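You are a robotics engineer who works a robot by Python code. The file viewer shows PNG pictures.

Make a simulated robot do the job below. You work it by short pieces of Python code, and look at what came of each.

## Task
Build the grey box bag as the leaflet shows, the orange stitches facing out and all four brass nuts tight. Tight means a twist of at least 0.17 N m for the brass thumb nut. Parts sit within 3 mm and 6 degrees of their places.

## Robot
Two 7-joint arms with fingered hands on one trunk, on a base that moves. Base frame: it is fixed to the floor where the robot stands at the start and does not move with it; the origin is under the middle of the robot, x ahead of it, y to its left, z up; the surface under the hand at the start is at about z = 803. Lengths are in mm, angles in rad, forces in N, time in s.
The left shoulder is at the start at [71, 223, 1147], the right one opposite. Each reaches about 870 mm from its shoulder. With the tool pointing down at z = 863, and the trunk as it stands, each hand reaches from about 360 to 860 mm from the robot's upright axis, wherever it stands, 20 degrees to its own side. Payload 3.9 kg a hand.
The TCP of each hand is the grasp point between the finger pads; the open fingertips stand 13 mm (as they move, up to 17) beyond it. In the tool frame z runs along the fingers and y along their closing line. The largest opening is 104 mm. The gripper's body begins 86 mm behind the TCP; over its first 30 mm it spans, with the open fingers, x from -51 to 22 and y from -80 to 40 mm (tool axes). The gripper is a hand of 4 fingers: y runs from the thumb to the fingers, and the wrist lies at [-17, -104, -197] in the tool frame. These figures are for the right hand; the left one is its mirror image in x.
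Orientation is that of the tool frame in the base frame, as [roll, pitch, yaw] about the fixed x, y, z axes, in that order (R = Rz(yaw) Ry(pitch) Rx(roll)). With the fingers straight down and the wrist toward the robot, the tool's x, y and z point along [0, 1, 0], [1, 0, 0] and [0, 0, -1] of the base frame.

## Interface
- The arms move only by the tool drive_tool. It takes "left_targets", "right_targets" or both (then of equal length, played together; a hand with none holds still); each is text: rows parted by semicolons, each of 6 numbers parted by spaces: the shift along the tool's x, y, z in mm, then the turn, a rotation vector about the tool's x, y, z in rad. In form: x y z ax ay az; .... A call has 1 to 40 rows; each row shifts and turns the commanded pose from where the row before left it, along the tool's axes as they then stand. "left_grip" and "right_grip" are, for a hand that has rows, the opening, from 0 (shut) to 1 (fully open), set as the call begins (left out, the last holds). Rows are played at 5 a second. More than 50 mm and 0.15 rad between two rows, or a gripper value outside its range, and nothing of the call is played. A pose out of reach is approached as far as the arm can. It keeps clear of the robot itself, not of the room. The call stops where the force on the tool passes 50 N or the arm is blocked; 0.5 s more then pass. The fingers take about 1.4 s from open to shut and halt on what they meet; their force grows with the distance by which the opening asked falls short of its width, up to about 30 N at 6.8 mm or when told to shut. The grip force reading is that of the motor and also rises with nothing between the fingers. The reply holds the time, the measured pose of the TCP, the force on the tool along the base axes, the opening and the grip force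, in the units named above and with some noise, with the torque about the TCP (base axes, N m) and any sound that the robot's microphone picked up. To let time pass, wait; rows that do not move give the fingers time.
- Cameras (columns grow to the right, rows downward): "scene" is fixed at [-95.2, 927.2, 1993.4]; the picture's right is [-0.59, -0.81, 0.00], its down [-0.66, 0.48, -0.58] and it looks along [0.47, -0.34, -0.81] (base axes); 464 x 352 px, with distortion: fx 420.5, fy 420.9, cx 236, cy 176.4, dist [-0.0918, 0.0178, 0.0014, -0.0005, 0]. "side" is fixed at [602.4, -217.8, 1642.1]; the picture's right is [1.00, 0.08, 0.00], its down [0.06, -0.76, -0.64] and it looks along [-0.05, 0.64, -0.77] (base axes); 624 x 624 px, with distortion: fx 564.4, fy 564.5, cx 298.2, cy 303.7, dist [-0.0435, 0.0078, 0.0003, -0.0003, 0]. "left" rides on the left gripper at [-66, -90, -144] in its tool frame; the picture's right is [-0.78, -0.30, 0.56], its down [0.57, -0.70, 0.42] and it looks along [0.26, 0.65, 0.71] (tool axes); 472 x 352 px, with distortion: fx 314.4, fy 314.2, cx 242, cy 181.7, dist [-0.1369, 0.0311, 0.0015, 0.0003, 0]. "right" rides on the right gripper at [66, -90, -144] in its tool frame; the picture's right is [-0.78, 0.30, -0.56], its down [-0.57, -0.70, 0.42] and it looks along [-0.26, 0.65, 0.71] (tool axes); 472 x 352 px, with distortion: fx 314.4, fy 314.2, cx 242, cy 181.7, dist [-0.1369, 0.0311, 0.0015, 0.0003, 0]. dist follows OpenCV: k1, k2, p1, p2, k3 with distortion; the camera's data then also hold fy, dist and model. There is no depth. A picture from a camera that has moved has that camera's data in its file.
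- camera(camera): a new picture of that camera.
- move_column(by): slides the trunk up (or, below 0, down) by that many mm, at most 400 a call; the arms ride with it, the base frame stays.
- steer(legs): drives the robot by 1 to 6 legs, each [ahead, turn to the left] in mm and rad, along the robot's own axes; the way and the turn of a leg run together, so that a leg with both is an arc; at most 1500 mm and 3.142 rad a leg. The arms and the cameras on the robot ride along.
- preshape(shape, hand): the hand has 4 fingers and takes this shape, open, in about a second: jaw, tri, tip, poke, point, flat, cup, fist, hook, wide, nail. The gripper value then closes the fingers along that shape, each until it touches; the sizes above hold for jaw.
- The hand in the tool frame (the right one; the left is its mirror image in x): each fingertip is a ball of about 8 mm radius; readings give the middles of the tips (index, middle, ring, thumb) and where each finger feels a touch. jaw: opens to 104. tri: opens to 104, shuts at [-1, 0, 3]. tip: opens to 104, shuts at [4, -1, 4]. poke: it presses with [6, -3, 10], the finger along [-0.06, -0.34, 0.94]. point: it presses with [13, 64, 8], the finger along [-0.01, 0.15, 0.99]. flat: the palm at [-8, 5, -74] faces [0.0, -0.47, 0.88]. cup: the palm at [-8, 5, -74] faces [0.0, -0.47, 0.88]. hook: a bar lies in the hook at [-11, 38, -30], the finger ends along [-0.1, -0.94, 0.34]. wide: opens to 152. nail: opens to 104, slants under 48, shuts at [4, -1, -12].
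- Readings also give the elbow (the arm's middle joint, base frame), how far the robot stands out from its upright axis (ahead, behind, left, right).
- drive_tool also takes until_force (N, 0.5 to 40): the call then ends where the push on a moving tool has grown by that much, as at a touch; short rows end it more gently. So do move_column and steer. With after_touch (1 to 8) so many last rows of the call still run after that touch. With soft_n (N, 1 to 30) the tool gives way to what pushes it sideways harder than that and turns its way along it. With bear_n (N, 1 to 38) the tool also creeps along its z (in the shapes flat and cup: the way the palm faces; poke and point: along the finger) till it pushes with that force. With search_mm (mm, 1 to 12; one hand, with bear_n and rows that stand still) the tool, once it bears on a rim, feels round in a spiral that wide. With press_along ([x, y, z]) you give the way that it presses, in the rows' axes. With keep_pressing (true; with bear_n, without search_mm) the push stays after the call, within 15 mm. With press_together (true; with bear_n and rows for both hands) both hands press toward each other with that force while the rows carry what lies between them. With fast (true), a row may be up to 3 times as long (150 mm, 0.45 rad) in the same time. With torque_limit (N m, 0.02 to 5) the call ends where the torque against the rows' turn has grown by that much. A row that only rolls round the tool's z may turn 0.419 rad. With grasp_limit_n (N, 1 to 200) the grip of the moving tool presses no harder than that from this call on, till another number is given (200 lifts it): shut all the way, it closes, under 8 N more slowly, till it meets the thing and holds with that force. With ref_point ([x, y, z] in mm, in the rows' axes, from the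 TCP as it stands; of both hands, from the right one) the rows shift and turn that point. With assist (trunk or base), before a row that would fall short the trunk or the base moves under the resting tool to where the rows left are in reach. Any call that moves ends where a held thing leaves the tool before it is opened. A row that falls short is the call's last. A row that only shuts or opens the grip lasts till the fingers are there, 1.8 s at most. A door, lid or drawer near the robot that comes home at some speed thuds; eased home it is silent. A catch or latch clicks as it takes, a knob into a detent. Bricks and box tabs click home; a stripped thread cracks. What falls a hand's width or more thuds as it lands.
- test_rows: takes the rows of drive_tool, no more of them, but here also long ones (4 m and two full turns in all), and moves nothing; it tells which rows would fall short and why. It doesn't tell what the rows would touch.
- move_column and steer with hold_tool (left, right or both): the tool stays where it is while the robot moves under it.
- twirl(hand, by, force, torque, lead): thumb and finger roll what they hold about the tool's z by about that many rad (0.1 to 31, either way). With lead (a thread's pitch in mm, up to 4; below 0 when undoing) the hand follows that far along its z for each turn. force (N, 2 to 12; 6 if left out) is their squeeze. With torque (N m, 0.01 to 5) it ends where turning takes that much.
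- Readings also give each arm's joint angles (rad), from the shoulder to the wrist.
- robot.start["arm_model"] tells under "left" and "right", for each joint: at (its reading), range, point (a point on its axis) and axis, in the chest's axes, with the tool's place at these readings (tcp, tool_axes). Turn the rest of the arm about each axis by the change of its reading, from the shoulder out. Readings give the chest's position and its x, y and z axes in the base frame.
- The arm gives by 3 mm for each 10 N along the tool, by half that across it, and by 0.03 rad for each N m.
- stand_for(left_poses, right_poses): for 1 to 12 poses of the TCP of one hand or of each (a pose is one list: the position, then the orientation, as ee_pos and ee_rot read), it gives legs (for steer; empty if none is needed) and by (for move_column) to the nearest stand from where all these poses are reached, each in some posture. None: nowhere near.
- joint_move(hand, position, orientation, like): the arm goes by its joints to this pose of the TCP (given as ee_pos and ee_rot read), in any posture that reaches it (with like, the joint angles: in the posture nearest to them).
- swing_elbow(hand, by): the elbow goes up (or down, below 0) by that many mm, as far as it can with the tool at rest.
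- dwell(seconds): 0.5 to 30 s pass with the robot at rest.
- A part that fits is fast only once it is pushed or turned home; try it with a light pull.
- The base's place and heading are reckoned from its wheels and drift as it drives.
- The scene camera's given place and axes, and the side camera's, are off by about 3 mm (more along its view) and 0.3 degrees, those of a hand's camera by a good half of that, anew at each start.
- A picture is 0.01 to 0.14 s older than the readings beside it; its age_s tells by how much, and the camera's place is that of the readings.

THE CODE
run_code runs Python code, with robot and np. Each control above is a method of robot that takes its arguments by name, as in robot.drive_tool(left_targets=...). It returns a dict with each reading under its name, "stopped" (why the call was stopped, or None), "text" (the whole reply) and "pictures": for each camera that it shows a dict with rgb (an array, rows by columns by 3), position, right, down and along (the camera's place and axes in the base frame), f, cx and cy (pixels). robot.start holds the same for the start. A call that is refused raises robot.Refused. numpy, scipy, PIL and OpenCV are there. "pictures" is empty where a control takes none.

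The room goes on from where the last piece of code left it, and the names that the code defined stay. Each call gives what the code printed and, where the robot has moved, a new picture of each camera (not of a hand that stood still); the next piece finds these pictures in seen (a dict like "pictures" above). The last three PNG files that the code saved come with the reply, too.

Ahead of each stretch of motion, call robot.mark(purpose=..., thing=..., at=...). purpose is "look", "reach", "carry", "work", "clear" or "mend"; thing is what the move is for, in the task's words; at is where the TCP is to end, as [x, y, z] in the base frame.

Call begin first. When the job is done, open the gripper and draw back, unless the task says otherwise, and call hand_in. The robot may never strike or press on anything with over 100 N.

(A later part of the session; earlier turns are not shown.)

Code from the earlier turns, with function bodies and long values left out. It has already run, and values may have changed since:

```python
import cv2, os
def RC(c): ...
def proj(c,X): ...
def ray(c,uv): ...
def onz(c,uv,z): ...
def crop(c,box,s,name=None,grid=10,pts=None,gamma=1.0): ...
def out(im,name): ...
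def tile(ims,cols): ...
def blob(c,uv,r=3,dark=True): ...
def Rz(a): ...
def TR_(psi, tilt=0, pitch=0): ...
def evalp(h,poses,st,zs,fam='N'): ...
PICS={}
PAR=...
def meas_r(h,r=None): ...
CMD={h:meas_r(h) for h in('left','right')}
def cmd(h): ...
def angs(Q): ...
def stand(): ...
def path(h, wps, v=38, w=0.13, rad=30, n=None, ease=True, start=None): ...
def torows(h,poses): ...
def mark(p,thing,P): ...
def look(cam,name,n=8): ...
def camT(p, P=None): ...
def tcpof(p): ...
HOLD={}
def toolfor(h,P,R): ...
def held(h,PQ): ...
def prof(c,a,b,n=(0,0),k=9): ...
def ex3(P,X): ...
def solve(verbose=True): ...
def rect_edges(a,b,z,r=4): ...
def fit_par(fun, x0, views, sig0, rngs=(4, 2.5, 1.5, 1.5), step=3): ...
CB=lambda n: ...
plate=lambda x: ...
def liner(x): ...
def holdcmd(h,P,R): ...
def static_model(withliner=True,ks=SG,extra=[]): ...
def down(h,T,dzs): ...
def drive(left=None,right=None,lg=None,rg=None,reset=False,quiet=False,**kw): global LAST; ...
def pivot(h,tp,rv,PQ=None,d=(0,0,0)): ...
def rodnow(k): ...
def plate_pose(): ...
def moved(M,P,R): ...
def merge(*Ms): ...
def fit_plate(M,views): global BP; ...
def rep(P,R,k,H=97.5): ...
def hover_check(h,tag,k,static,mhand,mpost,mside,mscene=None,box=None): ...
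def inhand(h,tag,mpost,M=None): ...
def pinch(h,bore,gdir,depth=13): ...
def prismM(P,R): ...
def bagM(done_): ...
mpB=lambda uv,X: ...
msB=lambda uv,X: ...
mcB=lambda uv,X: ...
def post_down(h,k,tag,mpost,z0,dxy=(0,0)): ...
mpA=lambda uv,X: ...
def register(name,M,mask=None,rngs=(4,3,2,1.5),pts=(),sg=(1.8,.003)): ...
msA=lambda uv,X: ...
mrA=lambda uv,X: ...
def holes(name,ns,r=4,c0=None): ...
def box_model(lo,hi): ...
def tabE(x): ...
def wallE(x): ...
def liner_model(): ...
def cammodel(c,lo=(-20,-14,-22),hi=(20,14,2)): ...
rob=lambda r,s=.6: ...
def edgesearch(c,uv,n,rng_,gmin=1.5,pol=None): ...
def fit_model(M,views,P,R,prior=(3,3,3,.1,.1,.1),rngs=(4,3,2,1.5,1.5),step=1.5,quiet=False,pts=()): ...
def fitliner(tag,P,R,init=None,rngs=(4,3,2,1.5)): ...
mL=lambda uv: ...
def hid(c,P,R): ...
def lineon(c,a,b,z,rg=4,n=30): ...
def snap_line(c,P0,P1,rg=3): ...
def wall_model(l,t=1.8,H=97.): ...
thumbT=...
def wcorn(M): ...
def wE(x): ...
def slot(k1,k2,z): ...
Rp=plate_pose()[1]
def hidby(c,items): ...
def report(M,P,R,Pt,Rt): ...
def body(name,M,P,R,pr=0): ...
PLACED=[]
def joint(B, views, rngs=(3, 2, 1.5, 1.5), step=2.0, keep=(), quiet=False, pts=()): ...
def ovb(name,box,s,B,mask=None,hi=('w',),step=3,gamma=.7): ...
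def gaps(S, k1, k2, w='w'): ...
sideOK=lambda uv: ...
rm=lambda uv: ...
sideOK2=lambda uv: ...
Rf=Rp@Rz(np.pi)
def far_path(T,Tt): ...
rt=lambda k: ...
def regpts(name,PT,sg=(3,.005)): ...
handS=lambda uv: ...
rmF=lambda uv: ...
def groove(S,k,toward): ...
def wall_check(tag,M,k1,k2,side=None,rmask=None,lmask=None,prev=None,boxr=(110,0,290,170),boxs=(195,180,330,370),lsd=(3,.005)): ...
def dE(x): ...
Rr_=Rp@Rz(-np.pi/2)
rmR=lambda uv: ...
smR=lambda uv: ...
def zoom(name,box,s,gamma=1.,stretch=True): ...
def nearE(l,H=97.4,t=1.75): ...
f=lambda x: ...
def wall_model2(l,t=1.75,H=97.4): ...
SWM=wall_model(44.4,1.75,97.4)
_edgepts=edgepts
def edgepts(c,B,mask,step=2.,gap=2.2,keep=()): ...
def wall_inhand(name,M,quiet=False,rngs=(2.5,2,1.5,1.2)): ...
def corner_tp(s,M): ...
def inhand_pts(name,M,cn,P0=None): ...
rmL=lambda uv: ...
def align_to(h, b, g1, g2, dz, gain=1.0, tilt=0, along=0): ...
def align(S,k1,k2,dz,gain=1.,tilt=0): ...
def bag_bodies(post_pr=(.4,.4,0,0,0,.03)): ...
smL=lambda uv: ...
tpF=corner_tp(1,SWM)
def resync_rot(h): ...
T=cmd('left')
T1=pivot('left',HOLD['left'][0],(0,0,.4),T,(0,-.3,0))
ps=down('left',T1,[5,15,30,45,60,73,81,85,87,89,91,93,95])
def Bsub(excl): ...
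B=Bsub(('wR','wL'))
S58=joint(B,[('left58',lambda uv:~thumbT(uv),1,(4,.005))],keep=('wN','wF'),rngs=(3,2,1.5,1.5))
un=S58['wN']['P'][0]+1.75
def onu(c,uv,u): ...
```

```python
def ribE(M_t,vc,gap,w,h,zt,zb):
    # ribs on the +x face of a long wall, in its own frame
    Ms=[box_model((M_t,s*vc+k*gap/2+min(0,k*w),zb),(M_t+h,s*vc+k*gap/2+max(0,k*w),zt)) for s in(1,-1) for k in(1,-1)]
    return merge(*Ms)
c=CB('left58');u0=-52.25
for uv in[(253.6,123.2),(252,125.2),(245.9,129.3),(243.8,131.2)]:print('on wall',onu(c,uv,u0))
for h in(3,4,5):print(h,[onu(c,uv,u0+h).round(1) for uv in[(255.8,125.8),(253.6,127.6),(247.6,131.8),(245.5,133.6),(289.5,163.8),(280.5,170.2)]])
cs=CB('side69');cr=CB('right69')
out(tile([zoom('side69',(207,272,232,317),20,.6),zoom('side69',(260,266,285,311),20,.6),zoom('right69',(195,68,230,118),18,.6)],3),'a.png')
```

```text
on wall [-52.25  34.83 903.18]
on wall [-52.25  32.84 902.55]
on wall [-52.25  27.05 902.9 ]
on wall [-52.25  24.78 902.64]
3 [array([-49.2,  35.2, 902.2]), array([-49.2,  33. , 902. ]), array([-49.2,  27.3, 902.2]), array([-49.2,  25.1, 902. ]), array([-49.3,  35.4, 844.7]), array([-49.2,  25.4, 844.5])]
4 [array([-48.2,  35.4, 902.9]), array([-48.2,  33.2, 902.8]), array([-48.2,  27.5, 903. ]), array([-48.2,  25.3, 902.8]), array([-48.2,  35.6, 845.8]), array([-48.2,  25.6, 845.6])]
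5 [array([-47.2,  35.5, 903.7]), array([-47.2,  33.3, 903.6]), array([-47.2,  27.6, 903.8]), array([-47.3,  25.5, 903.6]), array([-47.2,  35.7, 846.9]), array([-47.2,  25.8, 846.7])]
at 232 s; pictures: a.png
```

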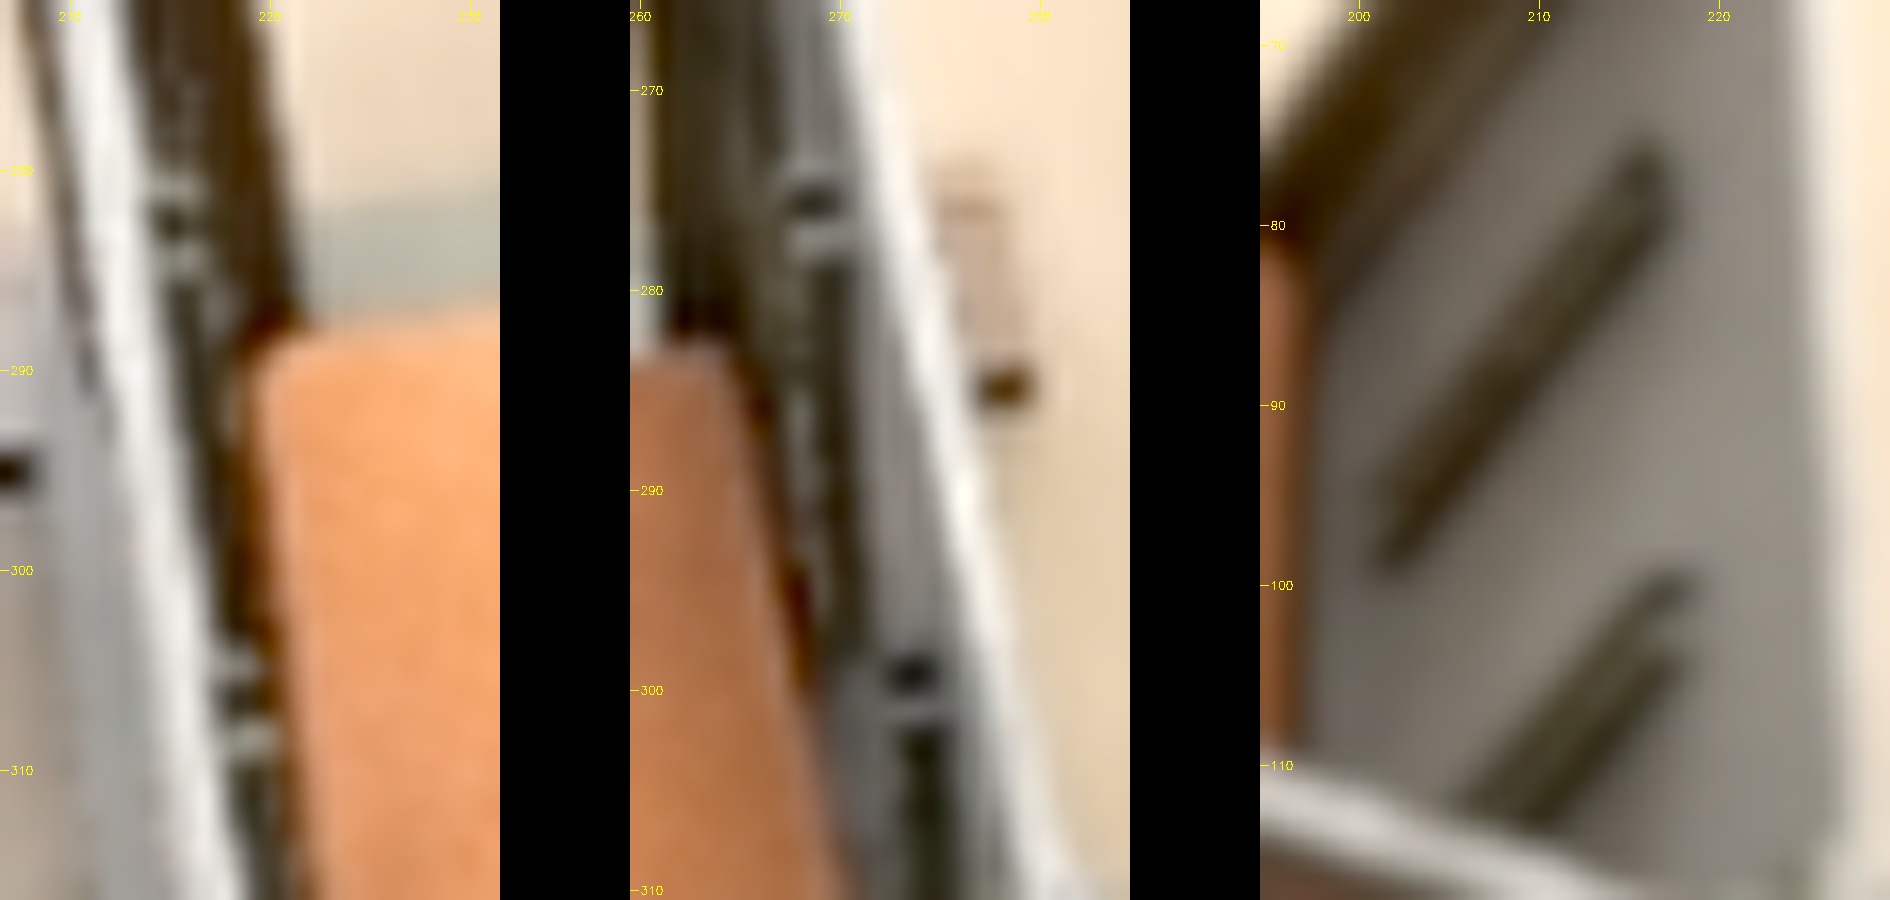

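```python
for n in('side69','side76'):
    c=CB(n);print(n,[onz(c,blob(c,uv,1.8),903).round(1) for uv in[(215.3,282.4),(218.7,306.5),(268.6,275.6),(273.5,299.2)]])
DM=wall_model(49.05,1.5,74.6)
ct=camT(PICS['left76'])
ims=[]
for tau in(0,-8,-14,-20):
    Q=TR_(-90,tau,-2.6);Pd=np.array([-1.3,-27.7,903+74.6+3]);Pt=Pd+[0,0,-12]
    c=dict(ct);c['position']=Pt+Q@ct['position'];c['right'],c['down'],c['along']=[Q@np.array(ct[k]) for k in('right','down','along')]
    print(tau,c['position'].round(0),proj(c,Pd+np.array([[-49,1.5,-74.6],[49,1.5,-74.6],[-49,1.5,0],[49,1.5,0]])).round(0).tolist())
    B=bag_bodies()+[body('w',DM,Pd,Rr_),body('rN',ribE(1.75,29,5.5,2.4,4,-21.5,-79),slot('NL','NR',924.4),Rp),body('rF',ribE(1.75,29,5.5,2.4,4,-21.5,-79),slot('FL','FR',924.4),Rf)]
    im=crop(c,(150,100,472,352),3,gamma=1)//2;I,X,uv,n,w=_edgepts(c,B,None,.7,0)
    for i,p in zip(I,(uv-[150,100]+.5)*3):cv2.circle(im,(int(p[0]),int(p[1])),1,(255,0,255) if B[i]['name']=='w' else (255,255,0) if B[i]['name'][0]=='r' and len(B[i]['name'])==2 else (0,255,255),-1)
    ims.append(im)
out(tile(ims,2),'a.png')
st,zc=stand();print(zc)
poses=[((u,v,z),(ps_,t)) for t in(0,-14) for (u,v,z,ps_) in[(-88,236,878,0),(-88,236,960,0),(-70,200,1020,-20),(-88,354,878,0),(-88,354,960,0),(-70,300,1015,-20),(0,-28,1020,-90),(0,-28,894,-90),(0,30,1020,-90)]]
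m,q,pts=evalp('left',poses,st,[zc,1455,1485])
for p,mm,qq in zip(poses,m,q):print(p,mm.round(2),qq[0].round(2))
```

```text
side69 [array([-47.1,  31.5, 903. ]), array([-47. , -23.5, 903. ]), array([ 46.3,  31. , 903. ]), array([ 46.4, -25.6, 903. ])]
side76 [array([-45.2,  31. , 903. ]), array([-45.9, -25.2, 903. ]), array([ 44.5,  29.9, 903. ]), array([ 46.5, -25.4, 903. ])]
0 [ -67.   68. 1109.] [[357.0, 237.0], [244.0, 305.0], [311.0, 188.0], [173.0, 282.0]]
-8 [ -47.   68. 1117.] [[348.0, 247.0], [230.0, 308.0], [319.0, 193.0], [167.0, 278.0]]
-14 [ -31.   68. 1121.] [[341.0, 254.0], [219.0, 310.0], [323.0, 197.0], [163.0, 274.0]]
-20 [ -15.   68. 1123.] [[333.0, 261.0], [208.0, 311.0], [326.0, 201.0], [161.0, 269.0]]
1427.0
((-88, 236, 878), (0, 0)) [0.6  0.72 0.76] [-0.39  1.   -0.75  1.91 -0.4  -0.61  1.41]
((-88, 236, 960), (0, 0)) [0.31 0.4  0.51] [-0.37  1.3  -0.77  2.21 -0.3  -0.74  1.53]
((-70, 200, 1020), (-20, 0)) [0.15 0.23 0.32] [-0.22  1.53 -0.8   2.37 -0.06 -0.59  1.27]
((-88, 354, 878), (0, 0)) [0.61 0.64 0.68] [-0.54  1.05 -0.47  1.79 -0.18 -0.32  1.19]
((-88, 354, 960), (0, 0)) [0.44 0.51 0.57] [-0.71  1.33 -0.34  2.05 -0.15 -0.39  1.37]
((-70, 300, 1015), (-20, 0)) [0.33 0.39 0.45] [-0.68  1.63 -0.33  2.19 -0.07 -0.24  1.3 ]
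((0, -28, 1020), (-90, 0)) [0.5  0.57 0.65] [ 0.58  0.82 -1.03  2.01  1.18 -0.95 -0.49]
((0, -28, 894), (-90, 0)) [0.86 0.96 0.92] [ 0.48  0.63 -1.1   1.66  1.14 -0.8  -0.72]
((0, 30, 1020), (-90, 0)) [0.46 0.52 0.6 ] [ 0.5   0.96 -0.94  2.06  1.3  -0.95 -0.62]
((-88, 236, 878), (0, -14)) [0.64 0.68 0.71] [-0.5   0.93 -0.57  1.88 -0.11 -0.33  1.18]
((-88, 236, 960), (0, -14)) [0.37 0.46 0.55] [-0.57  1.23 -0.53  2.14 -0.16 -0.41  1.45]
((-70, 200, 1020), (-20, -14)) [0.21 0.28 0.36] [-0.31  1.56 -0.66  2.3   0.2  -0.3   1.19]
((-88, 354, 878), (0, -14)) [ 0.63 -1.   -1.  ] [-0.52  1.12 -0.48  1.76  0.36 -0.1   0.87]
((-88, 354, 960), (0, -14)) [0.41 0.5  0.57] [-0.74  1.32 -0.27  2.    0.31 -0.14  1.07]
((-70, 300, 1015), (-20, -14)) [-1. -1. -1.] [-0.64  1.7  -0.32  2.19  0.82 -0.1   0.65]
((0, -28, 1020), (-90, -14)) [0.69 0.76 0.84] [ 0.66  0.75 -1.    1.83  1.49 -1.09 -0.56]
((0, -28, 894), (-90, -14)) [0.93 0.86 0.79] [ 0.55  0.53 -1.02  1.45  1.42 -1.01 -0.83]
((0, 30, 1020), (-90, -14)) [0.65 0.71 0.79] [ 0.59  0.87 -0.92  1.87  1.57 -1.12 -0.67]
at 232 s; pictures: a.png
```

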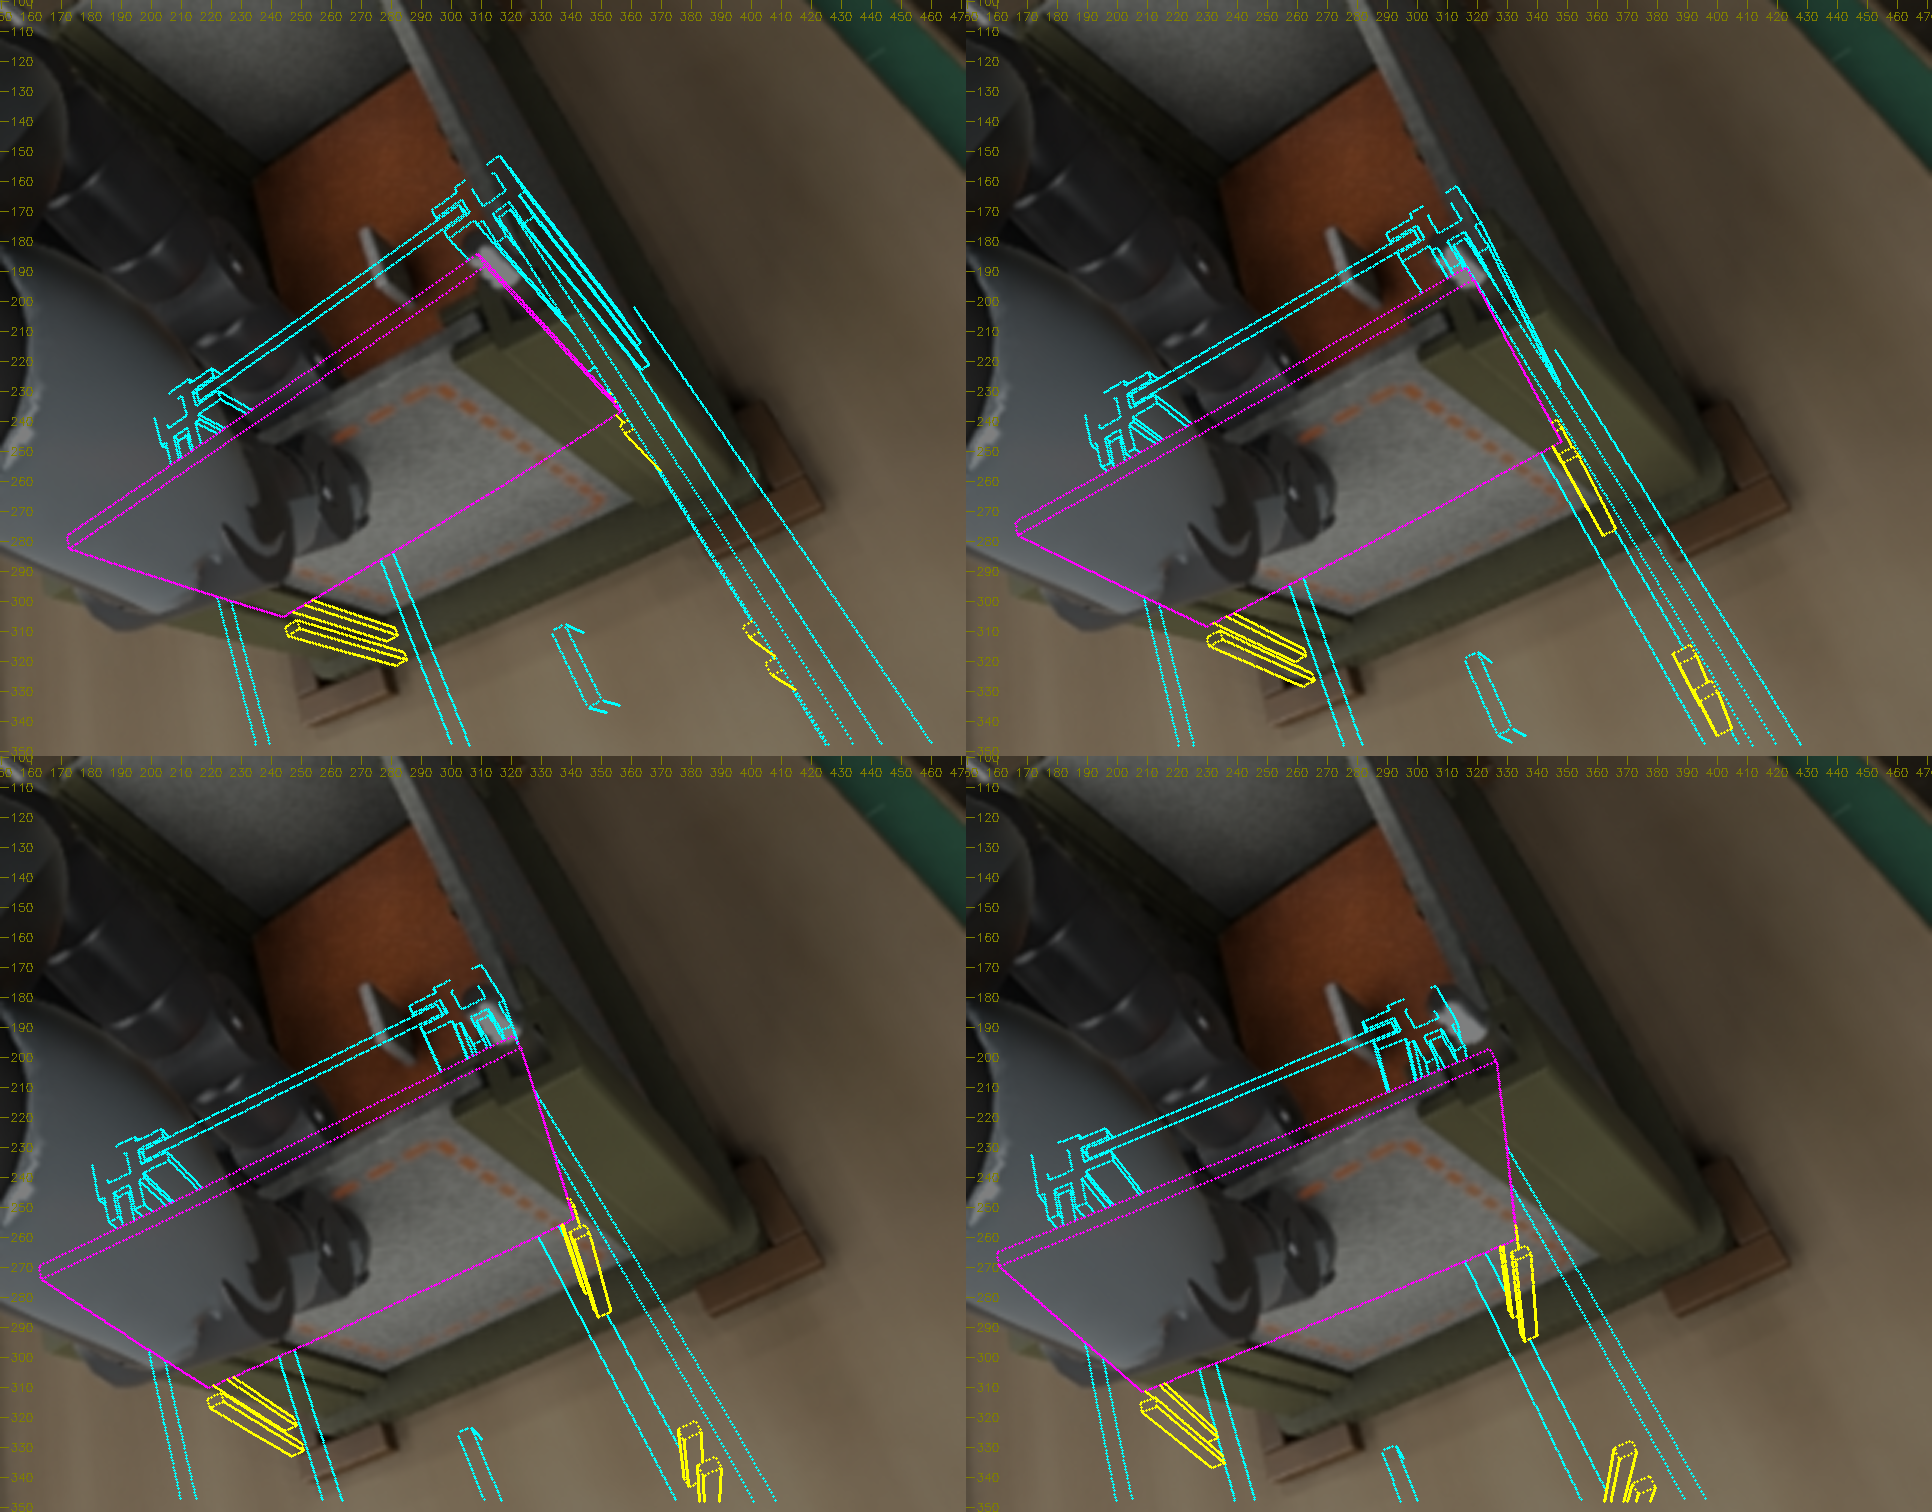

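```python
poses=[((u,v,z),(ps_,-8)) for ps_ in(0,-180) for (u,v,z) in[(-88,236,878),(-88,236,960),(-70,200,1020),(-88,354,878),(-88,354,960),(-70,300,1015)]]
m,q,pts=evalp('left',poses,st,[zc,1470])
for p,mm,qq,pp in zip(poses,m,q,pts):print(p,mm.round(2),qq[0].round(2))
T=cmd('left')
for psi in(0,-180):
  for D in((-88,236),(-88,354)):
    Tg=(np.r_[D,878.],TR_(psi,-8));Tt=(np.array([0,-27,1015.]),TR_(-90,-8,-2.6))
    a=path('left',[(T[0]+[0,0,68],T[1]),(np.r_[Tg[0][:2]+[10,-12],965],Tg[1]),(Tg[0]+[0,0,35],Tg[1]),Tg],v=42,rad=[20,25,15,10])
    b=path('left',[(Tg[0]+[0,0,36],Tg[1]),(np.r_[Tg[0][:2]+[15,-30],1010],TR_(psi+(-90-psi)*.15,-8)),(np.r_[Tt[0][:2]+[0,10],1022],Tt[1]),Tt],v=40,w=.14,rad=[10,30,15,10],start=Tg)
    print(psi,D,len(a),len(b),robot.test_rows(left_targets=torows('left',a+b))['text'].split('\n')[0])
```

```text
((-88, 236, 878), (0, -8)) [0.62 0.7 ] [-0.47  0.95 -0.63  1.89 -0.28 -0.44  1.3 ]
((-88, 236, 960), (0, -8)) [0.34 0.48] [-0.49  1.28 -0.63  2.17 -0.26 -0.54  1.54]
((-70, 200, 1020), (0, -8)) [0.14 0.27] [-0.36  1.41 -0.68  2.37 -0.11 -0.72  1.55]
((-88, 354, 878), (0, -8)) [0.6  0.68] [-0.55  1.06 -0.45  1.77  0.1  -0.2   1.01]
((-88, 354, 960), (0, -8)) [0.41 0.52] [-0.75  1.29 -0.27  2.02  0.1  -0.25  1.18]
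((-70, 300, 1015), (0, -8)) [0.28 0.4 ] [-0.76  1.44 -0.23  2.23  0.04 -0.41  1.39]
((-88, 236, 878), (-180, -8)) [0.6  0.63] [ 0.77  0.95 -1.53  1.67  1.52 -1.41 -2.21]
((-88, 236, 960), (-180, -8)) [0.53 0.57] [ 0.9   1.13 -1.53  1.93  1.63 -1.47 -2.13]
((-70, 200, 1020), (-180, -8)) [0.48 0.51] [ 1.07  1.14 -1.54  2.01  1.78 -1.53 -2.04]
((-88, 354, 878), (-180, -8)) [0.53 0.48] [ 0.68  1.12 -1.47  1.59  1.51 -1.4  -2.47]
((-88, 354, 960), (-180, -8)) [0.52 0.57] [ 0.77  1.33 -1.45  1.85  1.59 -1.48 -2.41]
((-70, 300, 1015), (-180, -8)) [0.45 0.5 ] [ 0.95  1.33 -1.49  1.98  1.71 -1.55 -2.27]
0 (-88, 236) 17 16 every row is in reach
0 (-88, 354) 17 16 every row is in reach
-180 (-88, 236) 19 16 every row is in reach
-180 (-88, 354) 19 16 every row is in reach
at 232 s; pictures: scene, side
```

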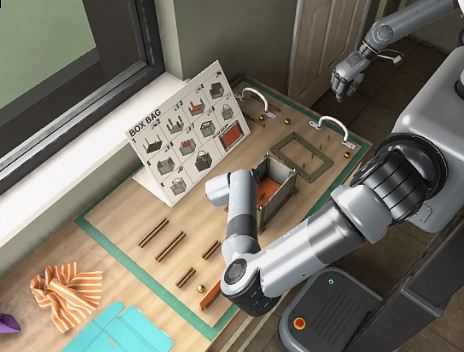

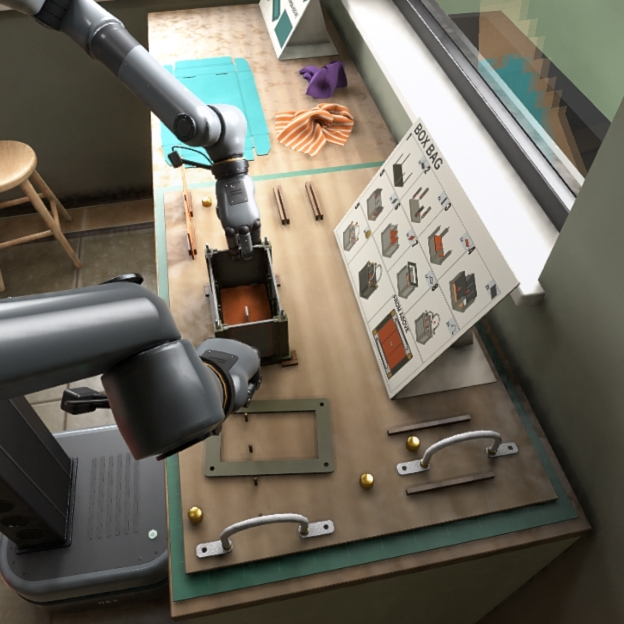

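```python
T=cmd('left')
mark('clear','short grey wall',T[0]+[0,0,70])
r=drive(left=[T],lg=.26,quiet=True)
Tg=(np.array([-86,237,879.]),TR_(-180,-8,-2.6))
ps=path('left',[(T[0]+[0,0,62],T[1]),(np.r_[Tg[0][:2]+[6,-10],950],TR_(-172,-8,-2.6)),(Tg[0]+[0,0,35],Tg[1]),Tg],v=42,rad=[20,25,15,10])
for p in ps:print(p[0].round(0),angs(p[1])[0].round(0),end='; ')
mark('reach','orange divider',Tg[0])
r=drive(left=ps)
for cam in('left','right','side'):look(cam,cam+'77',6)
PD1=np.array([-88.2,235.8,890.3]);PD2=np.array([-88.0,354,890.3])
PAR['n:left77']=np.array([-4.8,-1.3,.9,0,0,0]);print(tcpof(PICS['left77'])[0])
B=[body('w',DM,PD1,np.eye(3)),body('w2',DM,PD2,np.eye(3))]
out(tile([ovb('left77',(150,60,472,352),3,B),ovb('side77',(160,130,250,270),6,B)],2),'a.png')
out(tile([ovb('right77',(110,0,260,170),6,bag_bodies(),hi=('wL',)),crop(CB('side77'),(195,230,300,370),7,gamma=.7)],2),'b.png')
```

```text
[  2.  86. 930.] -84.0; [  2.  86. 960.] -84.0; [ -2.  93. 975.] -88.0; [ -8. 104. 973.] -95.0; [-15. 116. 971.] -102.0; [-22. 127. 969.] -109.0; [-28. 138. 967.] -116.0; [-35. 149. 965.] -123.0; [-41. 161. 962.] -130.0; [-48. 172. 960.] -137.0; [-54. 183. 958.] -144.0; [-61. 195. 956.] -151.0; [-68. 206. 954.] -158.0; [-74. 217. 952.] -166.0; [-81. 228. 943.] -173.0; [-85. 236. 915.] -179.0; [-86. 237. 892.] -180.0; [-86. 237. 879.] -180.0; L t 237.4 P [-86.3 238.1 877.4] ang [-179.6    -7.69   -2.82] dP [-0.3  1.1 -1.6] dR [-0.32  0.24  0.05] F [0.6 0.2 1.2] M [ 0.02  0.03 -0.02] w 27.2 g 0.1 
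   q [0.604, 0.892, -1.297, 1.599, 1.438, -1.583, -2.262] elb [-196.  372. 1276.] tips [[-9.4, 21.6, 4.6], [10.8, 20.6, 3.8], [29.7, -6.9, -53.3], [-0.6, -22.5, 3.7]]
   >> left joints allow a turn about the tool's z of: [1.92, -3.84]
[-91.76 236.58 880.74]
at 237 s; pictures: scene, left, side, a.png, b.png
```

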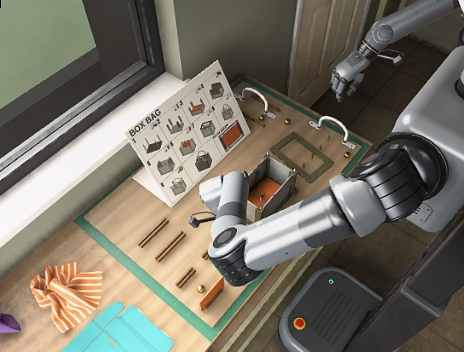

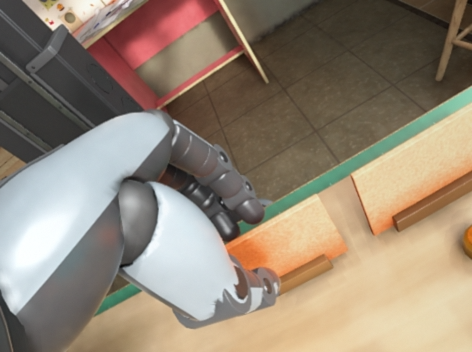

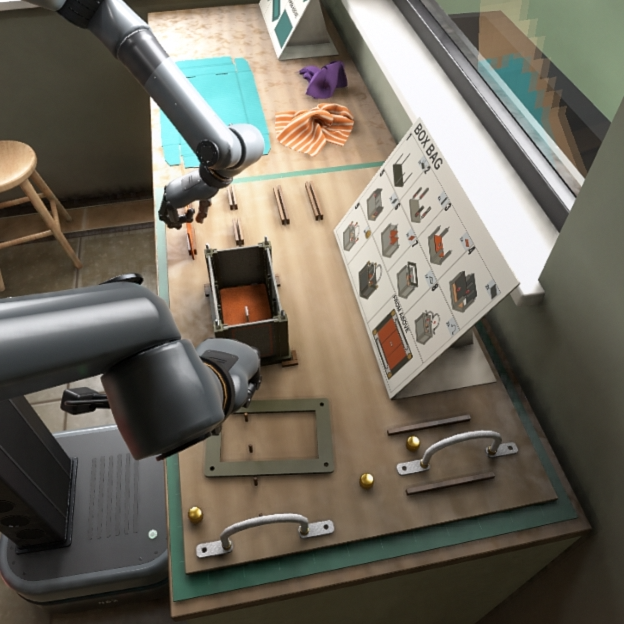

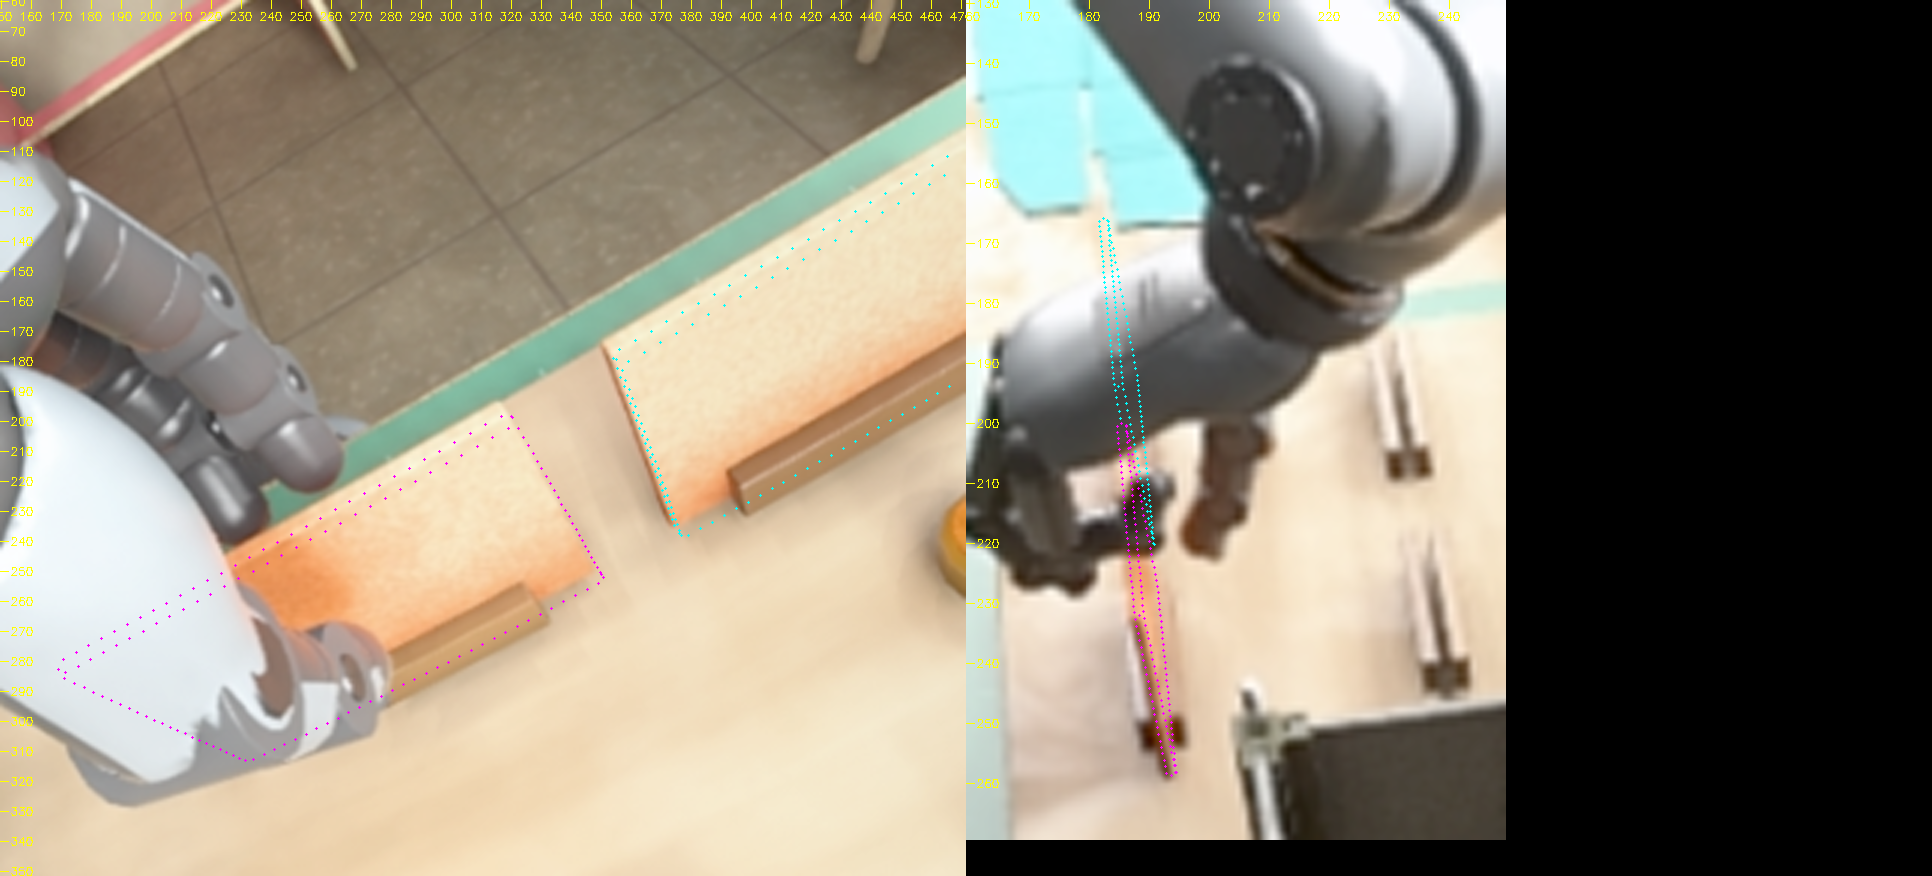

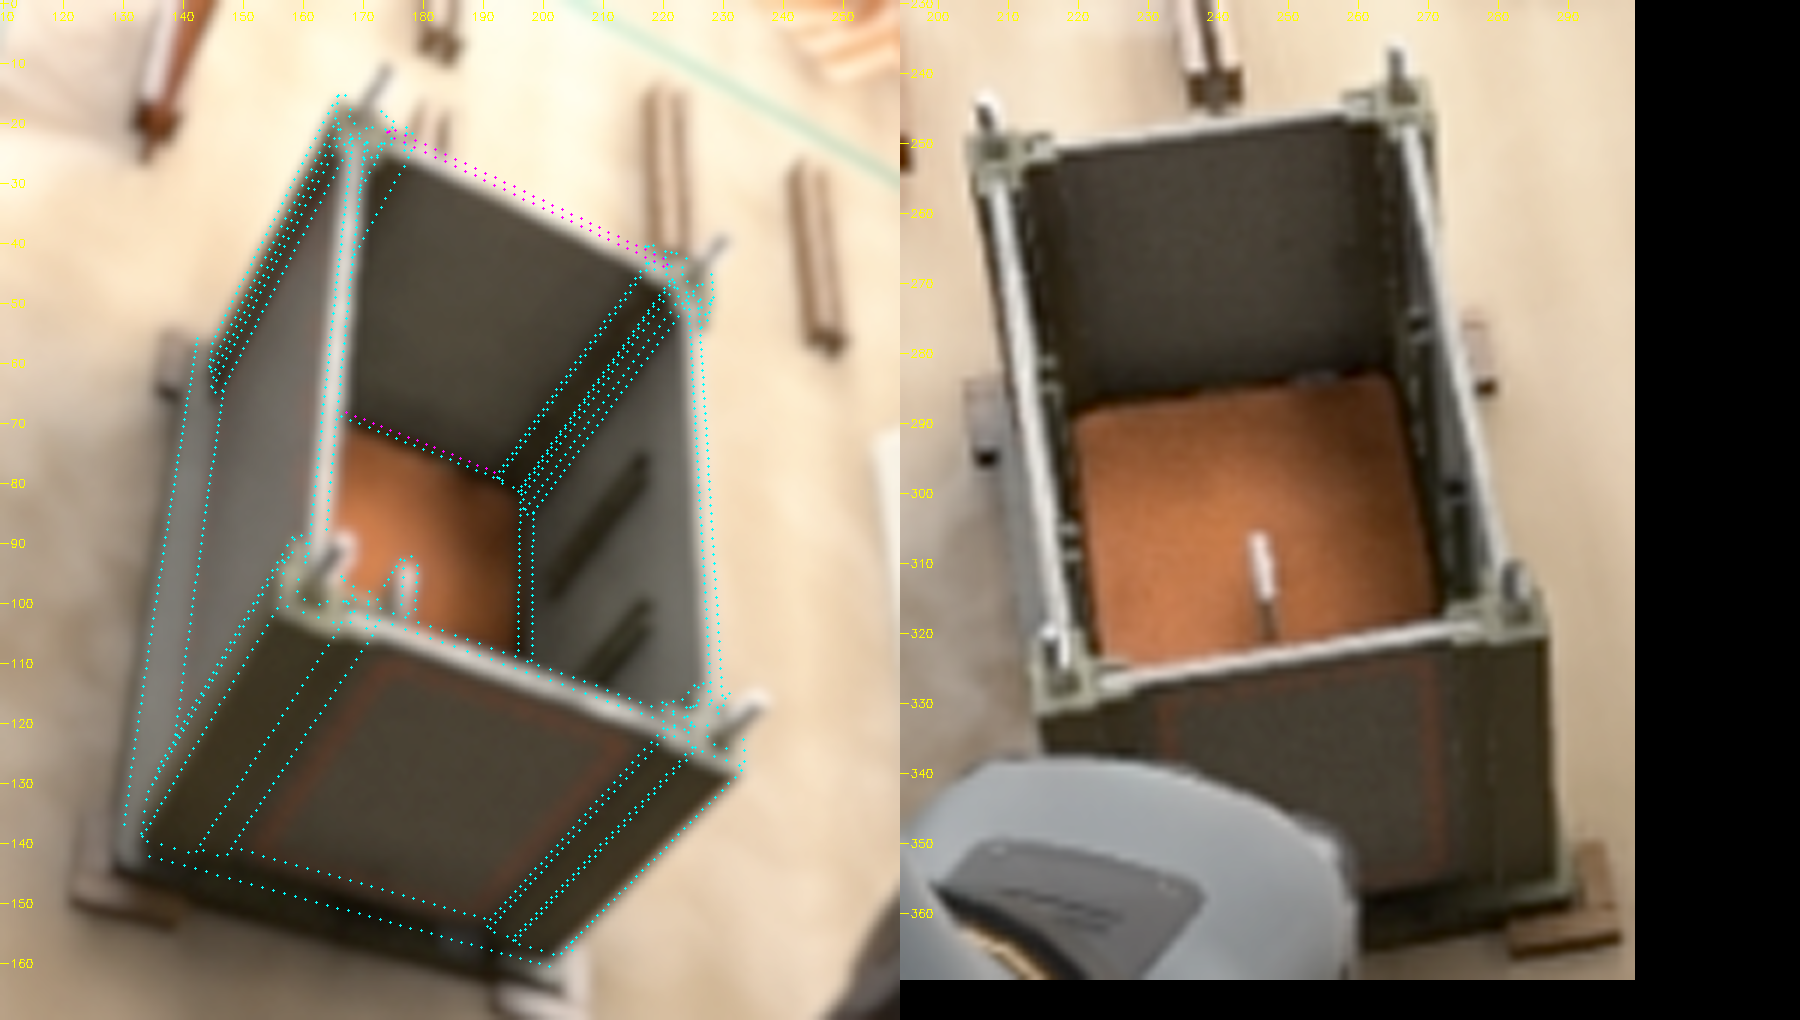

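```python
T=cmd('left')
r=drive(left=[T],lg=0,grasp_limit_n=14)
assert r['left_grasp_force']>10
Qg=TR_(-180,-8,-2.6);HOLD['left']=(np.array([-1.8,0,11.5])@np.diag([-1,1,1])@Qg,Qg.T@Rz(np.pi));print(HOLD['left'][0])
RIB=ribE(1.75,28.3,5.5,2.4,4,-21.5,-79)
PLACED+= [body('rN',RIB,slot('NL','NR',924.4)+[0,.5,0],Rp),body('rF',RIB,slot('FL','FR',924.4),Rf)]
Pw=np.array([-1.3,-26.6,926+74.6+12]);Tt=toolfor('left',Pw,Rr_);Tt=(Tt[0]+[3,1.5,0],Tt[1]);print(Tt[0],angs(Tt[1]))
s0=(T[0]+[0,0,6],T[1])
ps=[s0]+path('left',[(T[0]+[0,0,36],T[1]),(np.array([-78,215,1018.]),TR_(-168,-8,-2.6)),(np.r_[Tt[0][:2]+[0,15],1024],Tt[1]),Tt],v=40,w=.14,rad=[10,25,15,10],start=s0)
for p in ps:print(p[0].round(0),angs(p[1])[0].round(0),end='; ')
mark('carry','orange divider',Tt[0]-[0,0,107])
r=drive(left=ps)
for cam in('left','right','side'):look(cam,cam+'78',6)
PAR['n:left78']=np.array([-2,-2.8,0,0,0,0]);PAR['n:right78']=PAR['n:right75'].copy()
Pw_,Rw_=held('left',tcpof(PICS['left78']));B=bag_bodies()+[body('w',DM,Pw_,Rw_,(3,3,3,.03,.03,.03))];print(Pw_)
out(tile([ovb('right78',(110,0,290,170),5,B),ovb('side78',(185,180,320,370),5,B)],2),'a.png');out(ovb('left78',(150,100,472,352),5,B),'b.png')
```

```text
L t 239.3 P [-86.5 238.6 877.2] ang [-179.6    -7.69   -2.82] dP [-0.5  1.6 -1.8] dR [-0.32  0.24  0.05] F [-1.7 -0.1  0.4] M [-0.01  0.05 -0.02] w 1.0 g 14.1 
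   q [0.604, 0.892, -1.297, 1.599, 1.436, -1.583, -2.262] elb [-196.  372. 1276.] tips [[-6.8, 4.2, 3.8], [10.9, 5.8, 2.6], [30.0, -7.0, -58.9], [-0.3, -10.0, 1.7]]
   >> left_mean force: [-0.26, 0.12, 0.12]
   >> left_touch: [[-7.9, 0.6, 3.9], [10.8, 0.1, 4.3], -, [-0.7, -3.9, 2.2]]
   >> right_mean force: [-0.13, -0.01, 0.12]
   >> left joints allow a turn about the tool's z of: [1.92, -3.84]
[ -1.6   -1.28 -11.46]
[   1.71  -26.9  1001.1 ] [-89.42  -8.01  -2.57]
[-86. 237. 885.] -180.0; [-86. 237. 900.] -180.0; [-85. 234. 930.] -178.0; [-82. 226. 969.] -173.0; [ -79.  217. 1005.] -169.0; [ -72.  199. 1018.] -162.0; [ -64.  176. 1019.] -154.0; [ -56.  153. 1020.] -146.0; [ -48.  130. 1020.] -138.0; [ -40.  107. 1021.] -130.0; [ -32.   84. 1021.] -122.0; [ -24.   61. 1022.] -115.0; [ -16.   38. 1023.] -107.0; [  -8.   15. 1023.] -99.0; [  -0.   -6. 1024.] -91.0; [   2.  -20. 1011.] -89.0; [   2.  -27. 1001.] -89.0; L t 243.2 P [  1.4 -26.7 999.7] ang [-89.26  -8.26  -2.93] dP [-0.4  0.2 -1.4] dR [-0.35  0.25  0.15] F [-0.2 -0.4  0.2] M [-0.01 -0.05 -0.03] w 0.9 g 13.9 
   q [0.642, 0.801, -1.063, 1.866, 1.442, -0.92, -0.599] elb [-172.  351. 1268.] tips [[-6.8, 4.2, 3.8], [10.9, 5.5, 2.8], [30.1, -4.7, -63.5], [-0.3, -10.0, 1.7]]
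   >> left_touch: [[-7.3, 0.0, 3.8], [11.0, -0.5, 3.4], -, [-0.2, -3.7, 2.0]]
   >> left joints allow a turn about the tool's z of: [2.793, -2.443]
[  -0.83  -27.81 1012.65]
at 243 s; pictures: scene, left, side, a.png, b.png
```

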